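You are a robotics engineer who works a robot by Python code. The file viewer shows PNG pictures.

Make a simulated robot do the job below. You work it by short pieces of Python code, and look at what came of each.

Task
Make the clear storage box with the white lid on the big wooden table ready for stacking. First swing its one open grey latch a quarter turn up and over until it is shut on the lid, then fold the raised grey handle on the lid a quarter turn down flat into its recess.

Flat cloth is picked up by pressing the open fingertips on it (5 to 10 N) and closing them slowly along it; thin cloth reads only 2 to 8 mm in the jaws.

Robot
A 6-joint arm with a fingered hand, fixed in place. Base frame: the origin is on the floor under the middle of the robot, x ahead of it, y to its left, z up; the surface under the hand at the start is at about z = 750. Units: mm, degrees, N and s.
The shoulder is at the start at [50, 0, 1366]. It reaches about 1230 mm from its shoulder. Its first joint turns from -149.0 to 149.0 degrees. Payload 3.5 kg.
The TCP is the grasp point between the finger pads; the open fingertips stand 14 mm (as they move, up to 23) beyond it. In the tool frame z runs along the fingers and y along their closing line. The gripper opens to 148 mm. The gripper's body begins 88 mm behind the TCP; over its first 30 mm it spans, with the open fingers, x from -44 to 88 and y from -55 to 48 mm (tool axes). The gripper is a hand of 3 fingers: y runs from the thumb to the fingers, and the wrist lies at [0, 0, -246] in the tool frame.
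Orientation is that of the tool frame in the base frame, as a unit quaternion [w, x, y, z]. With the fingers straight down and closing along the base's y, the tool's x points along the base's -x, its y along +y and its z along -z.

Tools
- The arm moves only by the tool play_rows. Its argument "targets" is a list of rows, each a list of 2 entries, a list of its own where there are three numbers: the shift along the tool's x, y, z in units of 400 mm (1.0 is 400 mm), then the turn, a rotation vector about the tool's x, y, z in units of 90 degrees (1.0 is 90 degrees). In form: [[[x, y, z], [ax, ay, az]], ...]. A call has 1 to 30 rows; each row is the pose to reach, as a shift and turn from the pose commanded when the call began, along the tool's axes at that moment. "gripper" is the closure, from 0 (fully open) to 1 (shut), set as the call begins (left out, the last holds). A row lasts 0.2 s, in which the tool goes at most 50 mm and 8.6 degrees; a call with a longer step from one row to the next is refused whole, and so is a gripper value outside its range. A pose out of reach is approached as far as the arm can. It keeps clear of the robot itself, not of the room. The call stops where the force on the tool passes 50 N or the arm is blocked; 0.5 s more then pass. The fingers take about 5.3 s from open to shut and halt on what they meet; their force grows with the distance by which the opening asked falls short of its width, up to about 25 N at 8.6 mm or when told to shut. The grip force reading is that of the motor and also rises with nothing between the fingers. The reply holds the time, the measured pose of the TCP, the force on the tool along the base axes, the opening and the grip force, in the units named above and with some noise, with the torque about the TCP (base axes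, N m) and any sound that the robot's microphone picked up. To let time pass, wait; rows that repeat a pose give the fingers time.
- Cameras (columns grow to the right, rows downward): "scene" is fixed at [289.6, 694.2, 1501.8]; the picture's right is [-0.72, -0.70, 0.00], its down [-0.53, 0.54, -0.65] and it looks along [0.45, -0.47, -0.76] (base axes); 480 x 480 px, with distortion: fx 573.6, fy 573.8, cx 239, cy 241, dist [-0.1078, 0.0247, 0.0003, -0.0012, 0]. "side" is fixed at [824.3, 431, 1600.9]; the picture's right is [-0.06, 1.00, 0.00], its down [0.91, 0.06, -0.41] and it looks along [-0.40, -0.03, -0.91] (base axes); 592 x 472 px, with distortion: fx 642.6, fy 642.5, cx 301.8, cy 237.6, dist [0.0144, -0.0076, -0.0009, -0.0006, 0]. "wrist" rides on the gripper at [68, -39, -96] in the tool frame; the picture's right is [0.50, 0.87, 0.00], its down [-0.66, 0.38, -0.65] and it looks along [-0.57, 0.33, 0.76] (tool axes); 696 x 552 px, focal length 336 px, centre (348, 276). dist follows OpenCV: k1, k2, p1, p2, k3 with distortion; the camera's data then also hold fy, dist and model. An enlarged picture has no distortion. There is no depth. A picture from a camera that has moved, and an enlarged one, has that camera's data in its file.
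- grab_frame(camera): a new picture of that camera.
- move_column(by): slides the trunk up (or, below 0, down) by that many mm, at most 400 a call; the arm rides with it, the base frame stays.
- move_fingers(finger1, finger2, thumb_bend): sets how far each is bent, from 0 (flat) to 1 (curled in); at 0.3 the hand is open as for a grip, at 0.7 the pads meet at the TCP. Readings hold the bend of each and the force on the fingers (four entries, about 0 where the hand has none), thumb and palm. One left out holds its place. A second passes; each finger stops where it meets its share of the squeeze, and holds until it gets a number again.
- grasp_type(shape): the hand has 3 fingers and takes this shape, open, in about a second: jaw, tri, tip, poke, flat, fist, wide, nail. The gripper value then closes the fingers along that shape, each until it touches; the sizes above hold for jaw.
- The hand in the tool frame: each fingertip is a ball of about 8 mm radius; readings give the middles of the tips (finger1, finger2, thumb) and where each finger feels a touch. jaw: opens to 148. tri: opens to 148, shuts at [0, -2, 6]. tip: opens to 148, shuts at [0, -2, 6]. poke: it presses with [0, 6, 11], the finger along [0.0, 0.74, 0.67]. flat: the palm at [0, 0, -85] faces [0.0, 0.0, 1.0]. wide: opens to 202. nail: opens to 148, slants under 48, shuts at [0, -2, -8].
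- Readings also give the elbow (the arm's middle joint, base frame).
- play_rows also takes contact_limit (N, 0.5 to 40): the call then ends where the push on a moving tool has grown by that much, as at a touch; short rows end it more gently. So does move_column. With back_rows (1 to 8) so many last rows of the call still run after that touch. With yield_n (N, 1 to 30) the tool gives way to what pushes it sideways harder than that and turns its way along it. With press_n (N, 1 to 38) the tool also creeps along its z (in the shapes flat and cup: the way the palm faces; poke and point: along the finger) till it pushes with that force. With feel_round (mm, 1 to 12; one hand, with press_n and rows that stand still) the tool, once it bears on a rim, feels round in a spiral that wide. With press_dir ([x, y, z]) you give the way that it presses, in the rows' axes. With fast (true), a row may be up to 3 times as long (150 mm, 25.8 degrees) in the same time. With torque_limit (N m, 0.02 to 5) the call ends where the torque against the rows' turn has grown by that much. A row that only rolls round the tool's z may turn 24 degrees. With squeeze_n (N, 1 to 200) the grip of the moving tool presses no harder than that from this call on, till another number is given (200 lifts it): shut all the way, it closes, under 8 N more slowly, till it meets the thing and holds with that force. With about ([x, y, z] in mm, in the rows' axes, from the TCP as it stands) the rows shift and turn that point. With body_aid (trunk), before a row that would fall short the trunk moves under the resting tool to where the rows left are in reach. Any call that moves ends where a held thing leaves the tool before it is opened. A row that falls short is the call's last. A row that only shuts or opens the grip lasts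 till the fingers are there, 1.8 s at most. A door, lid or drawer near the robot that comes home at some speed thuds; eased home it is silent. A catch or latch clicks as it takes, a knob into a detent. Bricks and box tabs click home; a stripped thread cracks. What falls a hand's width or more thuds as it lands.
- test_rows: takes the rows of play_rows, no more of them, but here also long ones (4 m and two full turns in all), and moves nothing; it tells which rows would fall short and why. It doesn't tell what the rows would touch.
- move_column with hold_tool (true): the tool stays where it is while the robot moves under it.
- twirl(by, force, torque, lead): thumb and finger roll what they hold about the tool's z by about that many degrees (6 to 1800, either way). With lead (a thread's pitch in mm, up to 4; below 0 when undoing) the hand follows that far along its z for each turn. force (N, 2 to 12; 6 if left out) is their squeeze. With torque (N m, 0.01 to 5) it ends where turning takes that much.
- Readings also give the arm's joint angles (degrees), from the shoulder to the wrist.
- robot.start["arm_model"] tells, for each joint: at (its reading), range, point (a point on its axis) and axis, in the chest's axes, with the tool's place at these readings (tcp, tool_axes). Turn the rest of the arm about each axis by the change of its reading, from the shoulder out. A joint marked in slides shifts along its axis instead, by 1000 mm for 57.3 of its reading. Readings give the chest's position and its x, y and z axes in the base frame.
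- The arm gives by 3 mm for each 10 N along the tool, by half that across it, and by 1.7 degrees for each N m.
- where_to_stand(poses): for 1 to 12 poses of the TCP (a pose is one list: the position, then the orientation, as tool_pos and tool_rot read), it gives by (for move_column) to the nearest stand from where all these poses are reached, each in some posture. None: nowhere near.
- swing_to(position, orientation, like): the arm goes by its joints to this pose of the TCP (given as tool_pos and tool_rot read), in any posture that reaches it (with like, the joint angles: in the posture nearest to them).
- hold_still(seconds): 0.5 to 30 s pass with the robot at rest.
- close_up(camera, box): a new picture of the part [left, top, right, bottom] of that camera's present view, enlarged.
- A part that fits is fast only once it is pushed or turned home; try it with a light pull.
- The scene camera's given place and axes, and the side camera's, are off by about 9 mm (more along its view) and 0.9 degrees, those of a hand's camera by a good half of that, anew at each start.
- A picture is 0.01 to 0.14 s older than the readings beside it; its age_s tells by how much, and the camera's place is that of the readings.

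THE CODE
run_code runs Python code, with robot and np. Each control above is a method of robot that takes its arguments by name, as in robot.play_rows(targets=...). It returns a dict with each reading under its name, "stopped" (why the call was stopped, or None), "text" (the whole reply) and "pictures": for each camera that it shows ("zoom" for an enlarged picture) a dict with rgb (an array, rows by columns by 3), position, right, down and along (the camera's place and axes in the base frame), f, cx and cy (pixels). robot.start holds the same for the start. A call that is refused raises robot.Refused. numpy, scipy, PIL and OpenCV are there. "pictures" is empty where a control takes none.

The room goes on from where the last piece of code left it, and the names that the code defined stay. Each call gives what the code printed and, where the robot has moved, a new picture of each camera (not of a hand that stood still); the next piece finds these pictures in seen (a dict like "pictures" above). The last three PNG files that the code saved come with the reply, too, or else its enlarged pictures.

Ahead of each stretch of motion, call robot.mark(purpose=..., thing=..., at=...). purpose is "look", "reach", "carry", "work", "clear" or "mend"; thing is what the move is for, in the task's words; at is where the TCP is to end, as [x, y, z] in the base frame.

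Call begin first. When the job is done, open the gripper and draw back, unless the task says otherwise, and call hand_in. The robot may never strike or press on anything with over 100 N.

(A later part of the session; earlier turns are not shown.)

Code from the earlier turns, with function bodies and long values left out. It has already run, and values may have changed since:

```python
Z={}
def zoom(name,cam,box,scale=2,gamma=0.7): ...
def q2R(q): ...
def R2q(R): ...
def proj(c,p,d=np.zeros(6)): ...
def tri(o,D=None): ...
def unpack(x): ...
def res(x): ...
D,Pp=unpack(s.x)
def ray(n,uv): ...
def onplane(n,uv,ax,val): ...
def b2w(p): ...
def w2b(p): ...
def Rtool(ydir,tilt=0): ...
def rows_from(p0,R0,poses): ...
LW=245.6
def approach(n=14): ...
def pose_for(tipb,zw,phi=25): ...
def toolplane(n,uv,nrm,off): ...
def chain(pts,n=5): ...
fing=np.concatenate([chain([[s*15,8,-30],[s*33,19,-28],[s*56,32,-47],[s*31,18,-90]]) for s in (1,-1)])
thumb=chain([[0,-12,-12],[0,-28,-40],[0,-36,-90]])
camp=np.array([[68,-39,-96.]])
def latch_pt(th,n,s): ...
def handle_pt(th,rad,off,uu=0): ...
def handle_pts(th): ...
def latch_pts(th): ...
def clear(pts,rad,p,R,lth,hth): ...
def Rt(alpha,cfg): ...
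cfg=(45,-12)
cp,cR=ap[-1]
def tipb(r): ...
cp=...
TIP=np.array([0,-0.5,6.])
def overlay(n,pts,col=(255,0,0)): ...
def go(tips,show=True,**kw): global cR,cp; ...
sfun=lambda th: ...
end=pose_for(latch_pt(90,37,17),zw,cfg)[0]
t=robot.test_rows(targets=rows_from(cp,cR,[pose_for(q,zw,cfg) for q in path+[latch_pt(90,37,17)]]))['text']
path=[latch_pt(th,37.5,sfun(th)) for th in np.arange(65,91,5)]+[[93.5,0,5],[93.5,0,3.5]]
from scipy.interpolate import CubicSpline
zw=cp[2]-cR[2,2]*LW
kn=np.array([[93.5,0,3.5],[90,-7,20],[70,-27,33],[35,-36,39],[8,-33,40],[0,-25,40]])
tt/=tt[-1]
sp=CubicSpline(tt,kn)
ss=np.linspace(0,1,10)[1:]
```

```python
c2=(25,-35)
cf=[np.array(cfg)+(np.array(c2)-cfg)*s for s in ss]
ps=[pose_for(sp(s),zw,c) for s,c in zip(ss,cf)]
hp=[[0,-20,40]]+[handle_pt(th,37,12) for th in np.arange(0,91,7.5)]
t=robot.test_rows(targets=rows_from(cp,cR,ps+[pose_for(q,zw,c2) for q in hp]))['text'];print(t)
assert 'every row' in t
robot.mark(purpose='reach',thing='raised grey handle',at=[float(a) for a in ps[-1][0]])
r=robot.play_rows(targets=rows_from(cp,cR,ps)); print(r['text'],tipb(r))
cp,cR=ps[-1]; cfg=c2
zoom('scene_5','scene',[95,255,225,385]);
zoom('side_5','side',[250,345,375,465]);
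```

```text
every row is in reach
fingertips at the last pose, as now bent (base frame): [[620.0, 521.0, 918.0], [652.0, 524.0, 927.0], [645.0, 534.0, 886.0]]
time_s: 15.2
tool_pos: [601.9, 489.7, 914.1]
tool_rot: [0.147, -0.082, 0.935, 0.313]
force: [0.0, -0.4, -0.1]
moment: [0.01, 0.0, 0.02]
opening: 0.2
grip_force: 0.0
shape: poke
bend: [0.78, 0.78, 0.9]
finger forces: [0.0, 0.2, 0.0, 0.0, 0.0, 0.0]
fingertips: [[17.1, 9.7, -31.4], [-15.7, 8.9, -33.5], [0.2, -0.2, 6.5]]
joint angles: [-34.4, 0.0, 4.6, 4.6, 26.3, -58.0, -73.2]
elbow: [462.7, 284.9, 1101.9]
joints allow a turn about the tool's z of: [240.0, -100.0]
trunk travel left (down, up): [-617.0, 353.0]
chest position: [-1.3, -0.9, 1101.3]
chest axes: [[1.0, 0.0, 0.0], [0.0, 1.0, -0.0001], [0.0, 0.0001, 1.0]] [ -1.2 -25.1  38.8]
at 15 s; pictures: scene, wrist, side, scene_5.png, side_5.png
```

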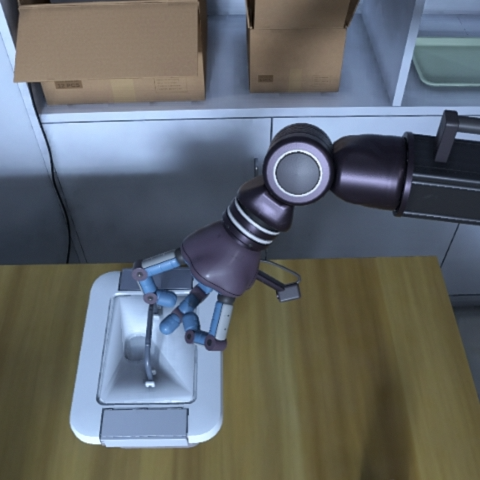

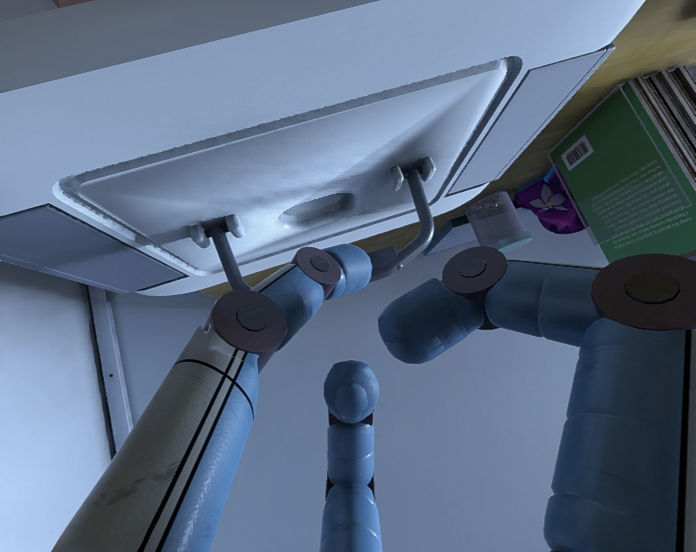

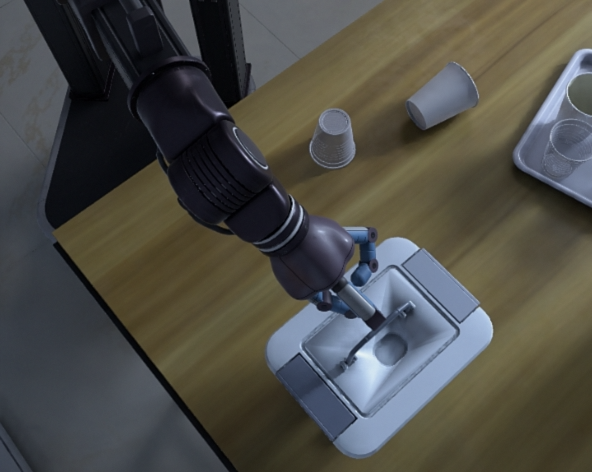

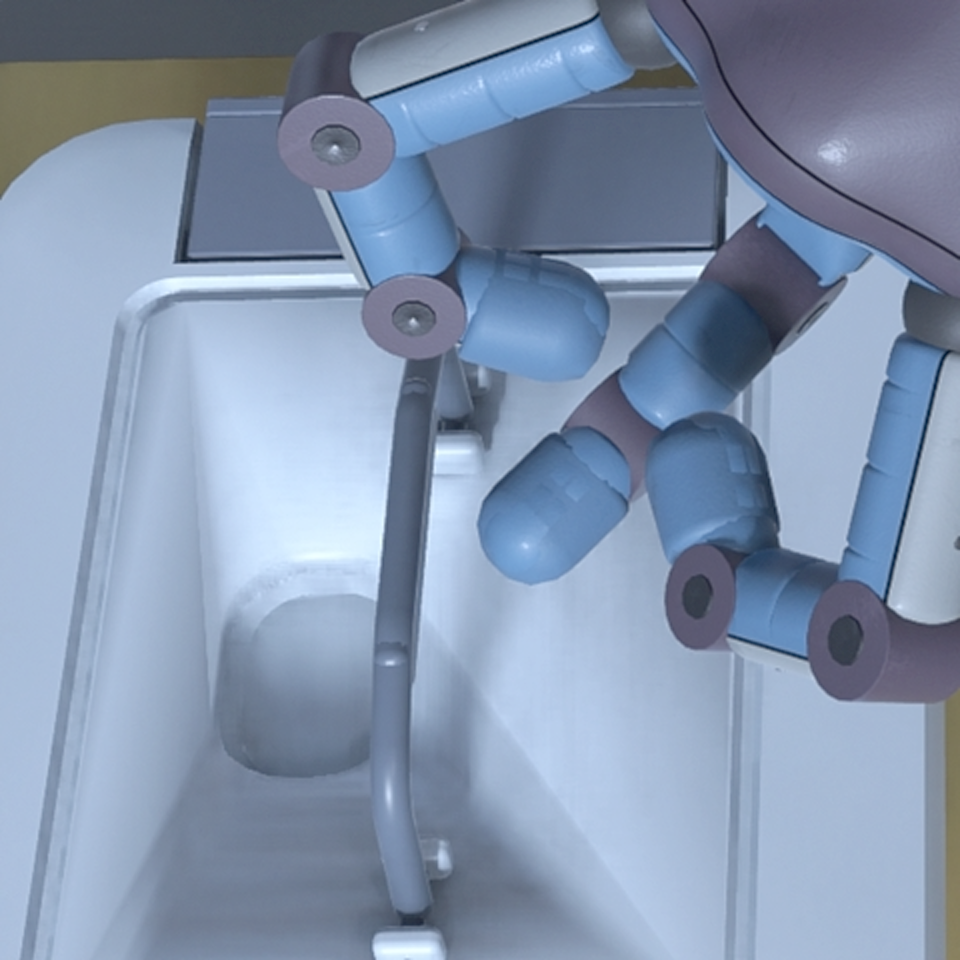

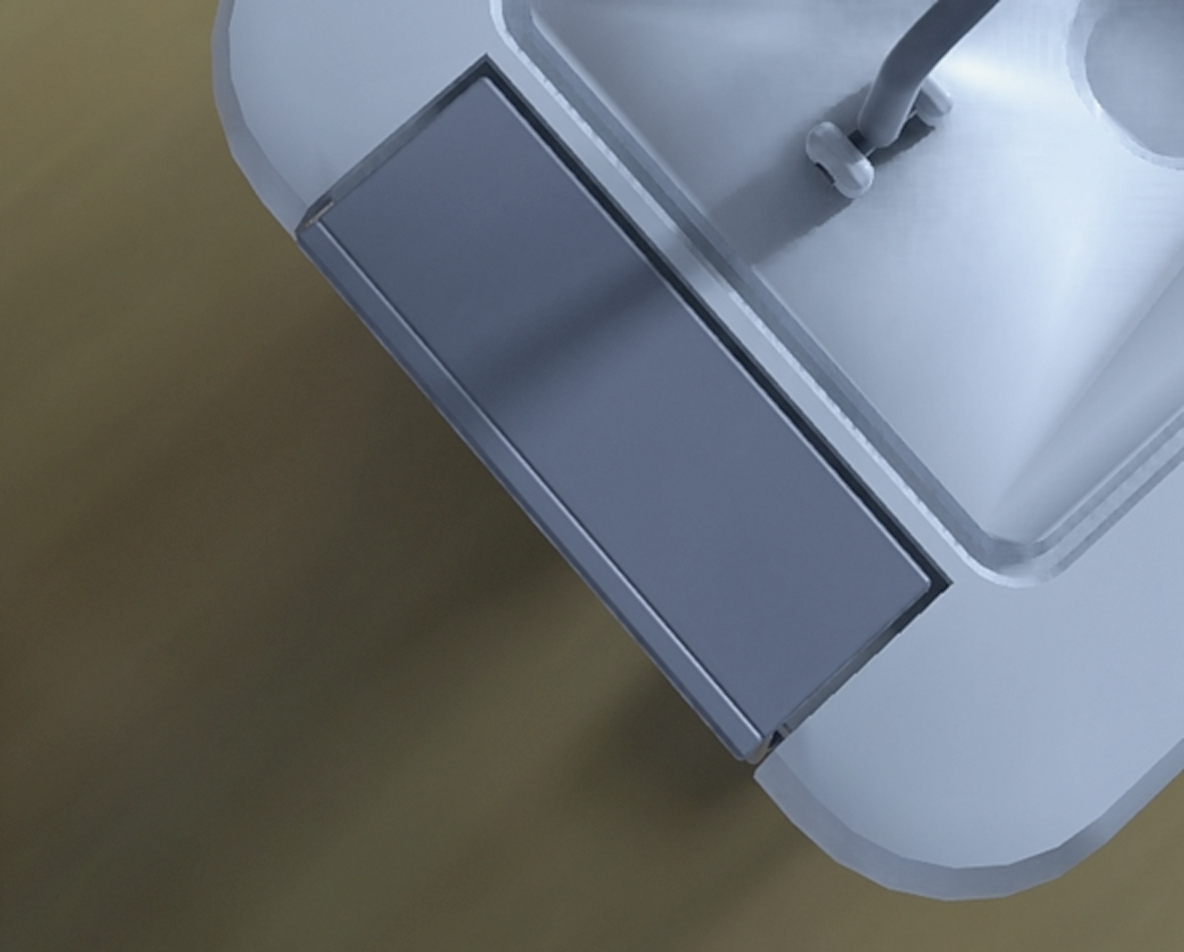

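```python
end=pose_for(handle_pt(90,37,10),zw,cfg)[0]
robot.mark(purpose='work',thing='raised grey handle',at=[float(a) for a in end])
r=go([[0,-20.5,40.5]]+[handle_pt(th,38,12) for th in (0,7,14,21,28)],contact_limit=3)
zoom('scene_6','scene',[85,265,215,395]);
```

```text
time_s: 16.9
tool_pos: [621.3, 508.1, 916.9]
tool_rot: [0.149, -0.081, 0.932, 0.32]
force: [-0.1, -0.4, -0.1]
moment: [-0.03, 0.01, 0.01]
opening: 0.2
grip_force: 0.1
shape: poke
bend: [0.78, 0.78, 0.9]
finger forces: [0.1, 0.1, 0.0, 0.0, 0.0, 0.1]
fingertips: [[17.1, 9.7, -31.4], [-15.7, 8.9, -33.5], [0.2, -0.2, 6.5]]
joint angles: [-34.6, 0.0, 5.4, 5.4, 27.0, -57.5, -73.4]
elbow: [484.2, 298.1, 1101.4]
joints allow a turn about the tool's z of: [240.0, -100.0]
trunk travel left (down, up): [-617.0, 353.0]
chest position: [-1.3, -0.8, 1101.3]
chest axes: [[1.0, 0.0, 0.0], [0.0, 1.0, -0.0002], [0.0, 0.0002, 1.0]]
stopped None aim [ 0.   3.2 42.2] tip [-0.6  1.7 41.7]
at 17 s; pictures: scene, wrist, side, scene_6.png
```

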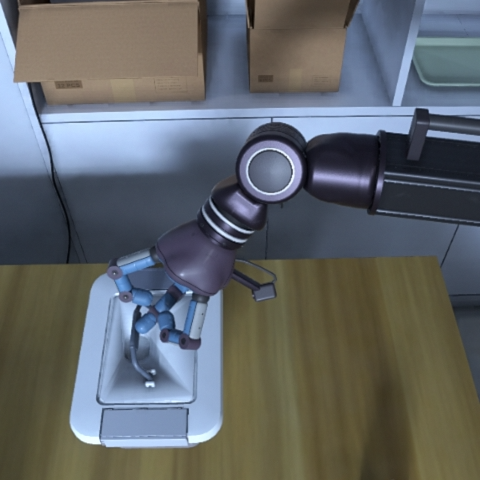

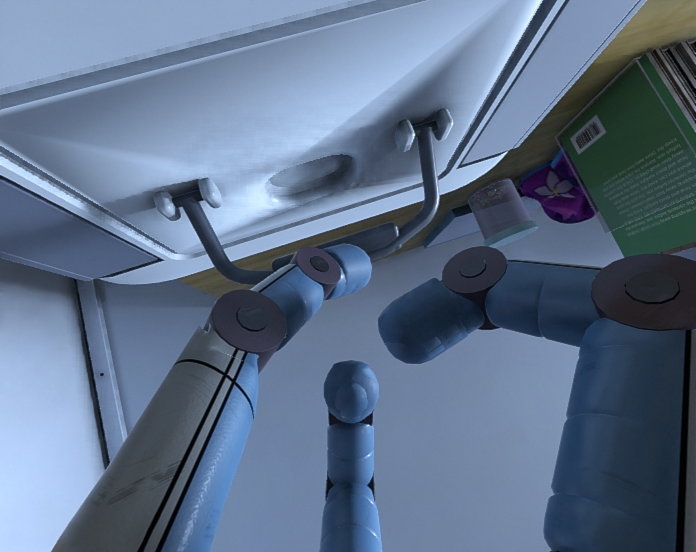

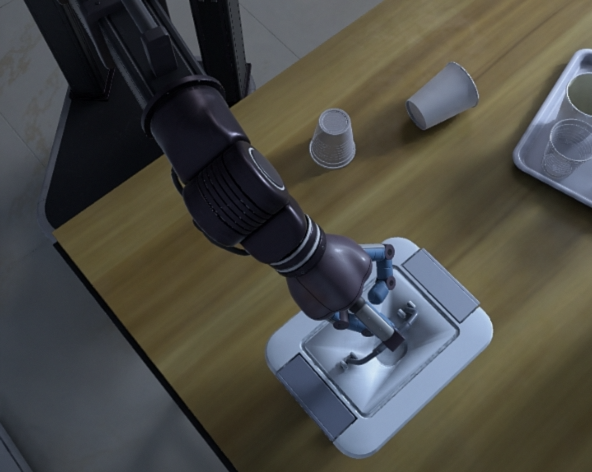

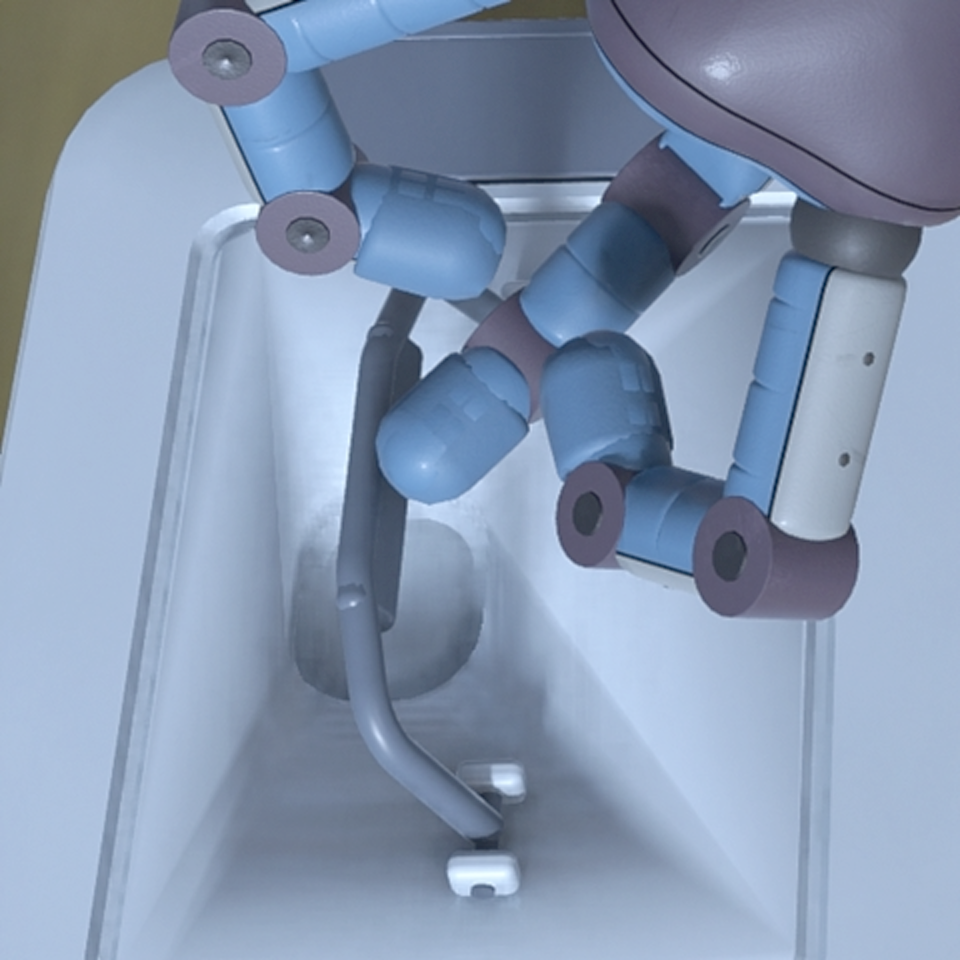

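```python
r=go([handle_pt(th,38.5,12) for th in (35,42,49,56,63,70,77,84,90)]+[[0,34.5,12.5],[0,34.5,10.5],[0,34.5,9.5]],contact_limit=5)
zoom('scene_7','scene',[85,275,215,405]);
zoom('wrist_7','wrist',[100,40,520,330],scale=1.5);
```

```text
time_s: 19.7
tool_pos: [643.9, 531.6, 886.1]
tool_rot: [0.102, -0.084, 0.967, 0.219]
force: [-1.2, -0.1, 0.7]
moment: [0.0, 0.0, 0.0]
opening: 0.2
grip_force: 0.2
shape: poke
bend: [0.78, 0.78, 0.9]
finger forces: [0.0, 0.1, 0.0, 0.1, 0.9, 0.1]
fingertips: [[17.1, 9.7, -31.4], [-15.7, 8.9, -33.5], [0.2, -0.2, 6.5]]
touch: [-, -, [3.6, 2.0, 14.7]]
joint angles: [-37.3, 0.0, 7.4, 7.4, 16.0, -66.8, -66.0]
elbow: [527.9, 362.6, 1105.3]
joints allow a turn about the tool's z of: [230.0, -100.0]
trunk travel left (down, up): [-617.0, 353.0]
chest position: [-0.6, -0.4, 1104.0]
chest axes: [[1.0, 0.0, 0.0001], [0.0, 1.0, -0.0001], [-0.0001, 0.0001, 1.0]]
stopped None aim [ 0.  34.5  9.5] tip [-0.7 33.2 10.1]
at 20 s; pictures: scene, wrist, side, scene_7.png, wrist_7.png
```

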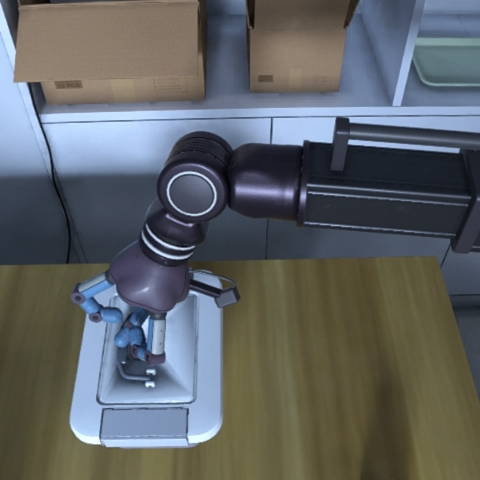

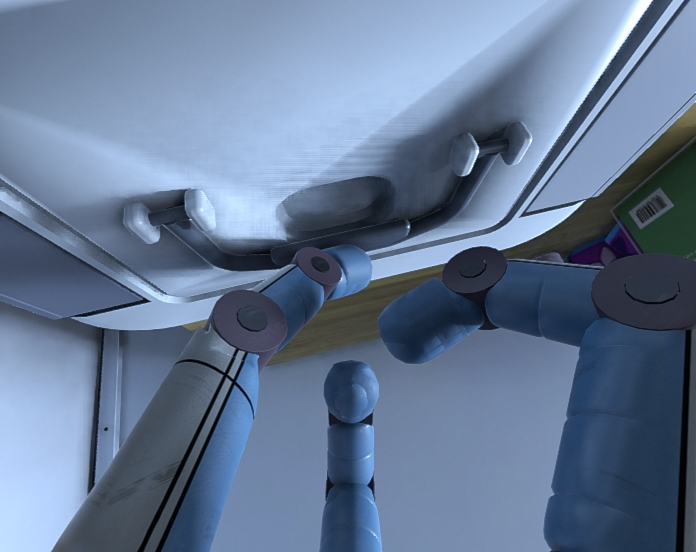

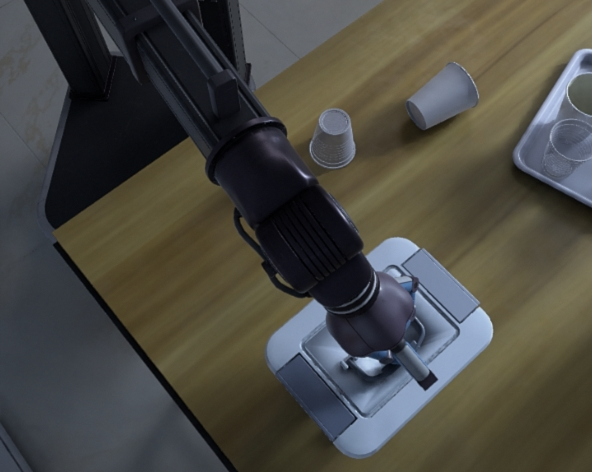

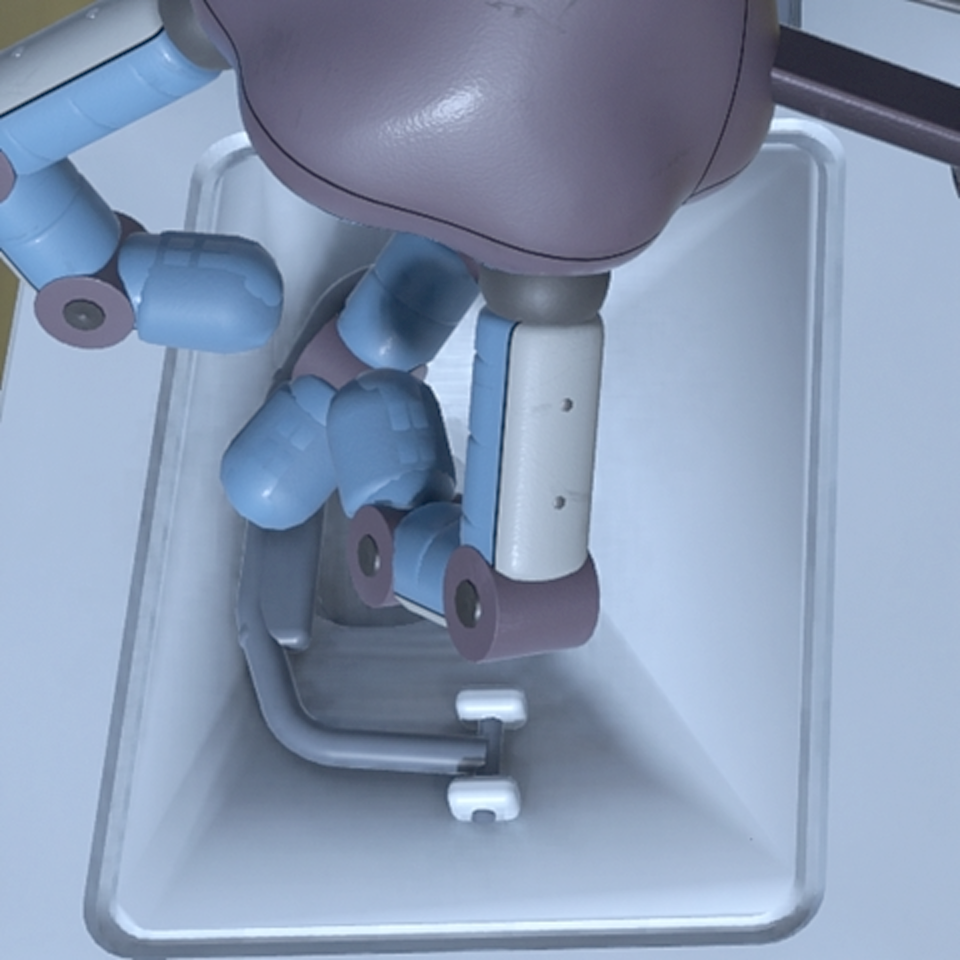

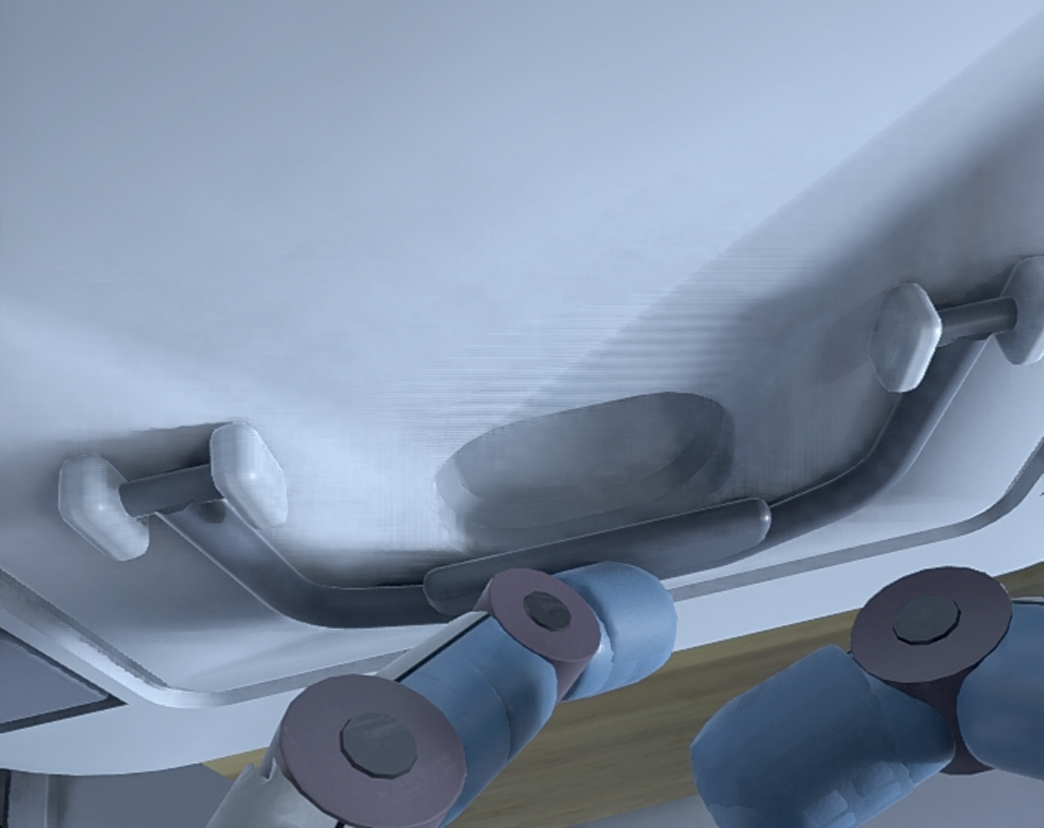

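```python
for th in (80,85,90,93):
    print(th,[ (n,proj(Z[n],b2w(handle_pt(th,40.6,0,-24.8)),D[n.split('_')[0]])) for n in ('scene_7','wrist_7')])
p=onplane('scene_7',(252,632),0,-24.8); print(p,np.degrees(np.arctan2(p[1]+4,p[2]-3.2)))
a=onplane('scene_7',(470,755),0,-48);b=onplane('scene_7',(340,748),0,-47);print(a,b)
print(proj(Z['scene_7'],Pp['P2'],D['scene']))
```

```text
80 [('scene_7', array([248.7, 617.5])), ('wrist_7', array([771.6, 580.8]))]
85 [('scene_7', array([249.5, 627.9])), ('wrist_7', array([764.4, 563.5]))]
90 [('scene_7', array([252.2, 638.2])), ('wrist_7', array([757.7, 545.6]))]
93 [('scene_7', array([254.7, 644.4])), ('wrist_7', array([753.8, 534.5]))]
[-24.8  36.3   5.2] 87.19912124515386
[-48.   -1.5   5.9] [-47.   19.3   7.4]
[483.5 816.3]
at 20 s; pictures: none, as the robot has not moved
```

```python
r=go([[0,34.5,8.3],[0,34.5,7.1],[0,34.5,6]],contact_limit=4)
zoom('scene_8','scene',[85,275,215,405]);
```

```text
time_s: 20.9
tool_pos: [644.6, 531.1, 884.0]
tool_rot: [0.1, -0.084, 0.968, 0.214]
force: [0.3, 1.3, 4.0]
moment: [0.03, 0.02, -0.02]
opening: 0.2
grip_force: 0.0
shape: poke
bend: [0.78, 0.78, 0.9]
finger forces: [0.0, 0.0, 0.0, 0.0, 4.0, 0.0]
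fingertips: [[17.1, 9.7, -31.4], [-15.7, 8.9, -33.5], [-0.1, 2.8, 5.6]]
touch: [-, -, [3.9, 3.6, 14.2]]
joint angles: [-37.4, 0.0, 7.5, 7.5, 15.5, -67.3, -65.6]
elbow: [524.8, 362.8, 1100.0]
joints allow a turn about the tool's z of: [230.0, -100.0]
trunk travel left (down, up): [-616.0, 354.0]
chest position: [0.1, 1.1, 1101.1]
chest axes: [[1.0, 0.0001, 0.0003], [-0.0001, 1.0, 0.0], [-0.0003, 0.0, 1.0]]
stopped in row 3: the force on the tool changed by as much as was asked; the commanded pose now lies on the row's line, as far along as the tool got
stopped stopped in row 3: the force on the tool changed by as much as was asked; the commanded pose now lies on the row's line, as far along as the tool got aim [ 0.  34.5  6. ] tip [ 0.2 33.3  8. ]
at 21 s; pictures: scene, wrist, side, scene_8.png
```

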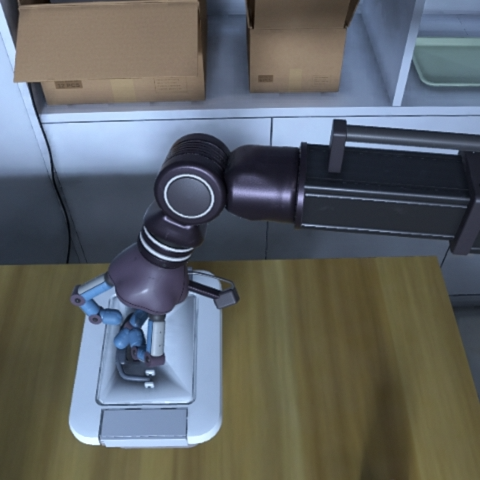

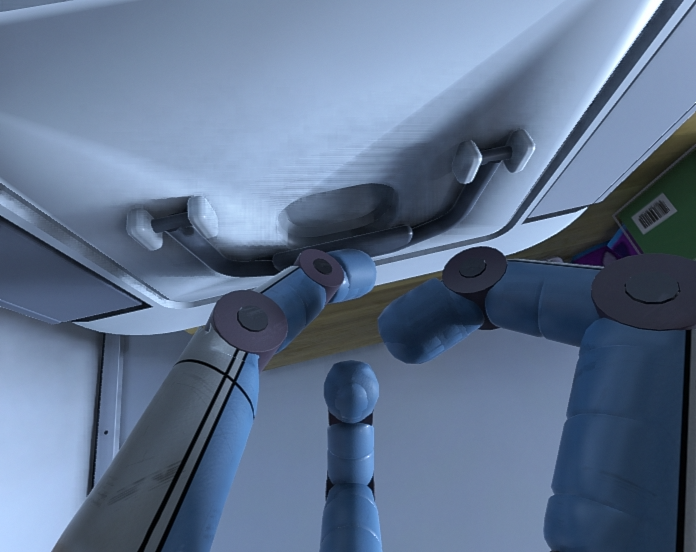

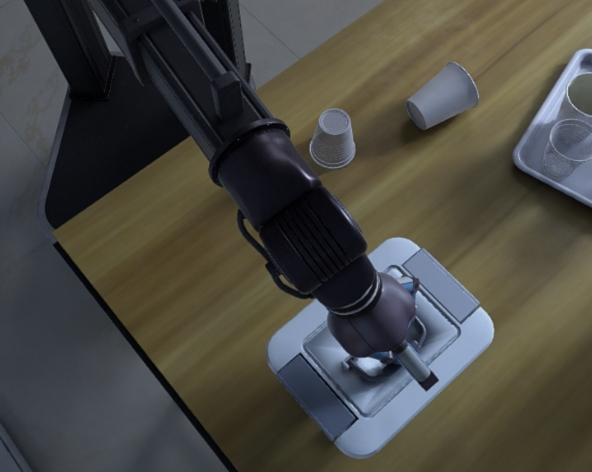

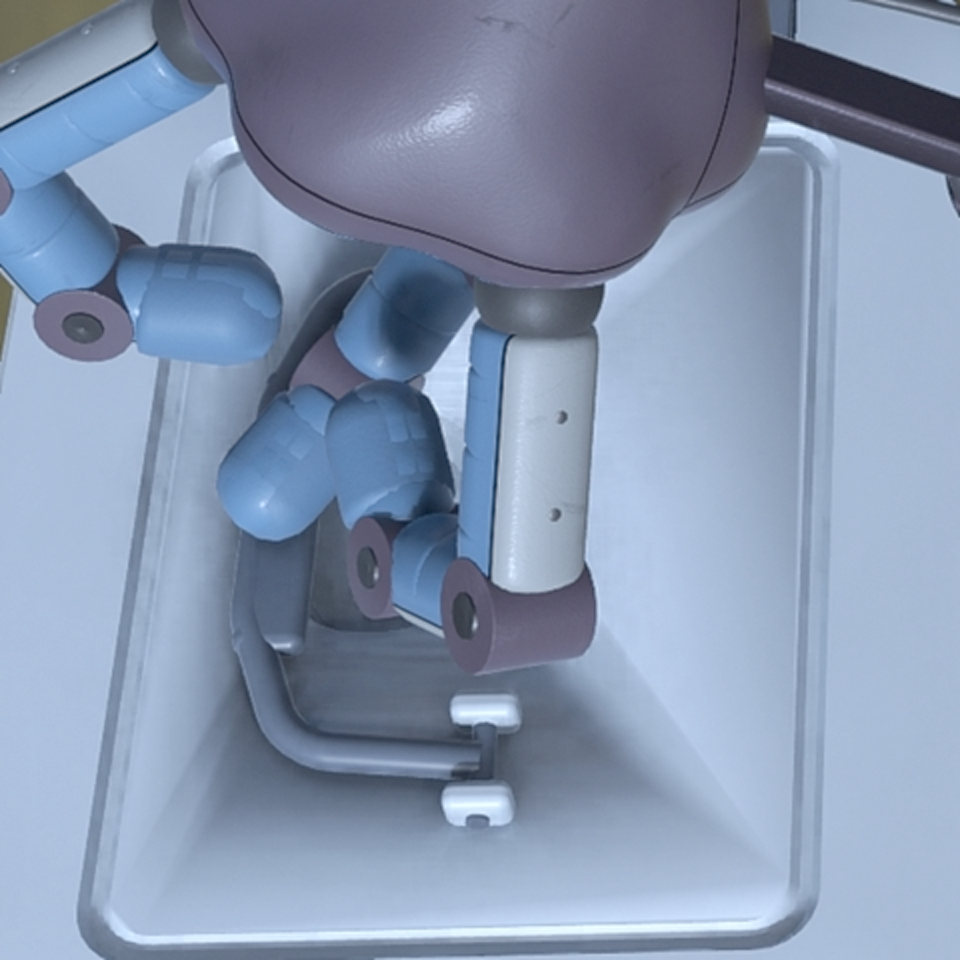

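```python
robot.mark(purpose='clear',thing='grey handle',at=[float(a) for a in cp+[0,0,170]])
r=robot.move_column(by=170); print(r['text'])
r=robot.grasp_type(shape='jaw'); print(r['text'])
zoom('scene_9','scene',[55,250,245,460]);
zoom('wrist_9','wrist',[130,0,560,300],scale=1.5);
```

```text
time_s: 23.3
tool_pos: [646.2, 532.1, 1054.2]
tool_rot: [0.098, -0.084, 0.968, 0.213]
force: [0.6, 0.7, -0.4]
moment: [0.03, 0.0, 0.04]
opening: 0.2
grip_force: 0.0
shape: poke
bend: [0.78, 0.78, 0.9]
finger forces: [0.0, 0.0, 0.0, 0.0, 0.0, 0.0]
fingertips: [[17.1, 9.7, -31.4], [-15.7, 8.9, -33.5], [-0.1, 0.2, 6.1]]
joint angles: [-37.5, 0.0, 7.5, 7.5, 15.4, -67.4, -65.6]
elbow: [526.3, 365.4, 1272.4]
trunk travel left (down, up): [-786.0, 184.0]
chest position: [-0.2, -0.1, 1271.8]
chest axes: [[1.0, 0.0, 0.0], [0.0, 1.0, -0.0001], [0.0, 0.0001, 1.0]]
time_s: 24.2
tool_pos: [646.2, 532.1, 1053.8]
tool_rot: [0.099, -0.084, 0.968, 0.213]
force: [0.2, -0.4, 0.5]
moment: [-0.02, 0.0, 0.02]
opening: 144.5
grip_force: 0.0
shape: jaw
bend: [0.31, 0.31, 0.31]
finger forces: [0.0, 0.1, 0.0, 0.0, 0.0, 0.0]
fingertips: [[69.2, 39.7, 6.3], [-69.6, 40.3, 5.7], [-0.2, -80.0, 6.7]]
joint angles: [-37.5, 0.0, 7.5, 7.5, 15.4, -67.4, -65.6]
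elbow: [526.5, 368.1, 1270.5]
trunk travel left (down, up): [-786.0, 184.0]
chest position: [-0.2, -0.0, 1271.4]
chest axes: [[1.0, 0.0, 0.0], [0.0, 1.0, -0.0001], [0.0, 0.0001, 1.0]]
at 24 s; pictures: scene, wrist, side, scene_9.png, wrist_9.png
```

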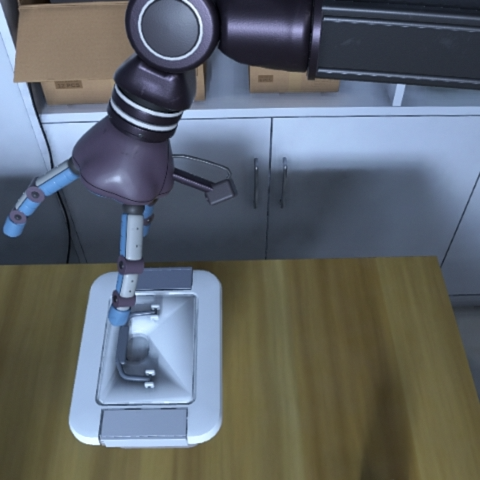

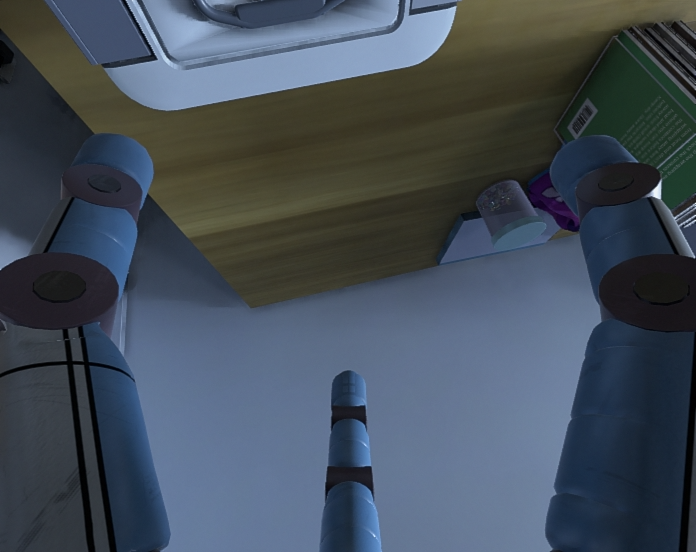

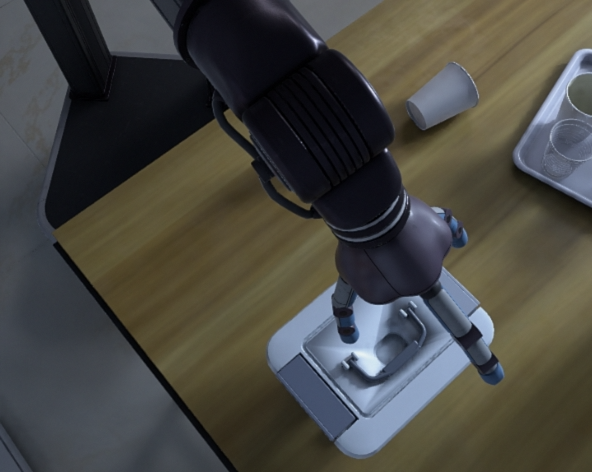

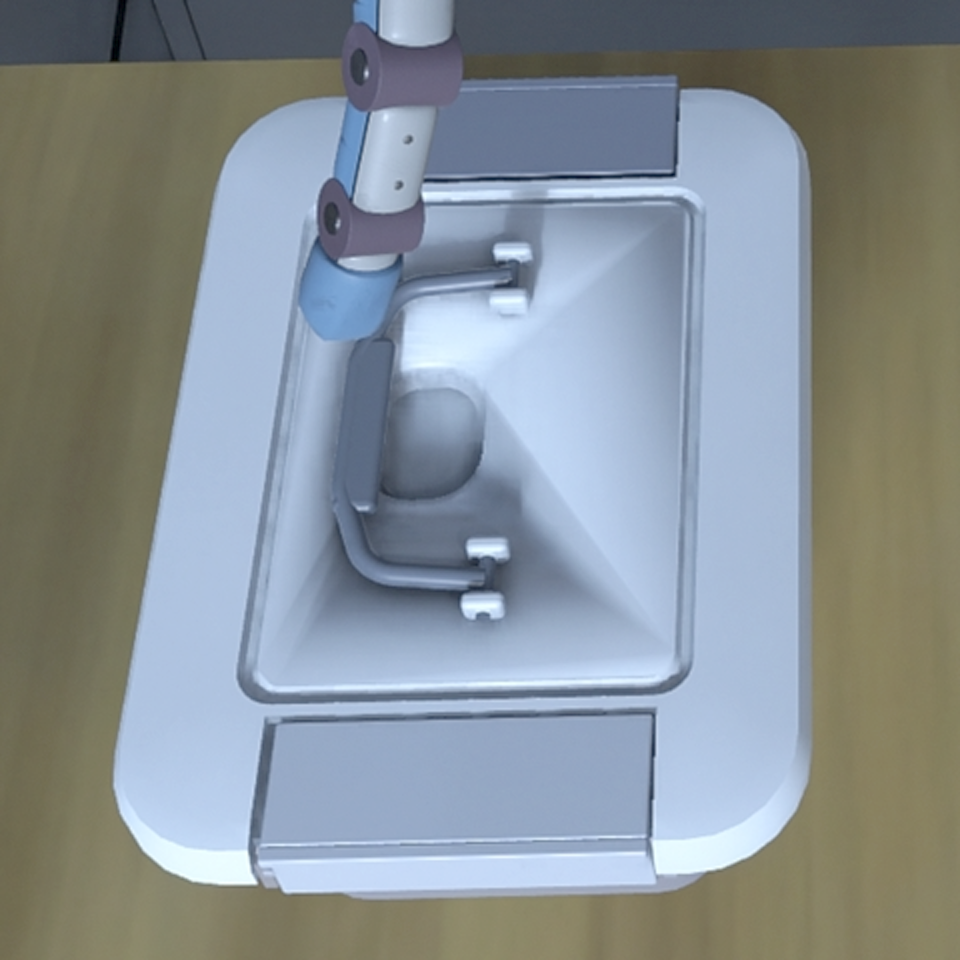

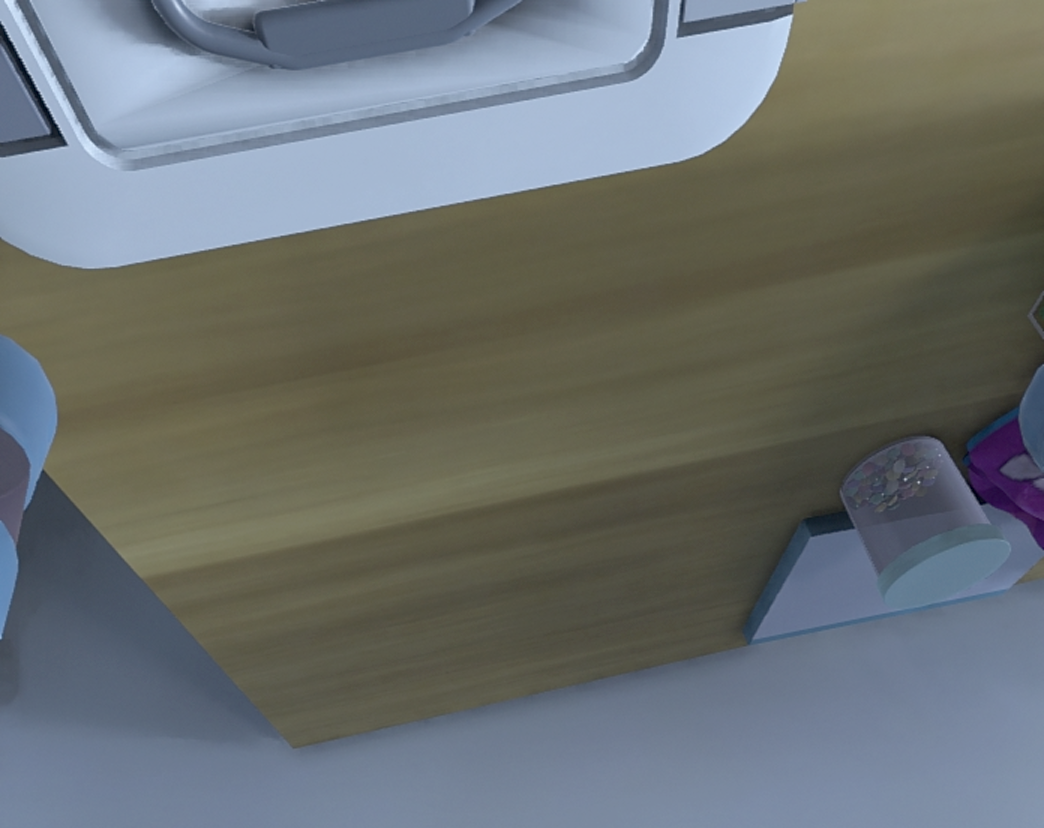

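Request:
hand_in()

```text
Handed in.
```

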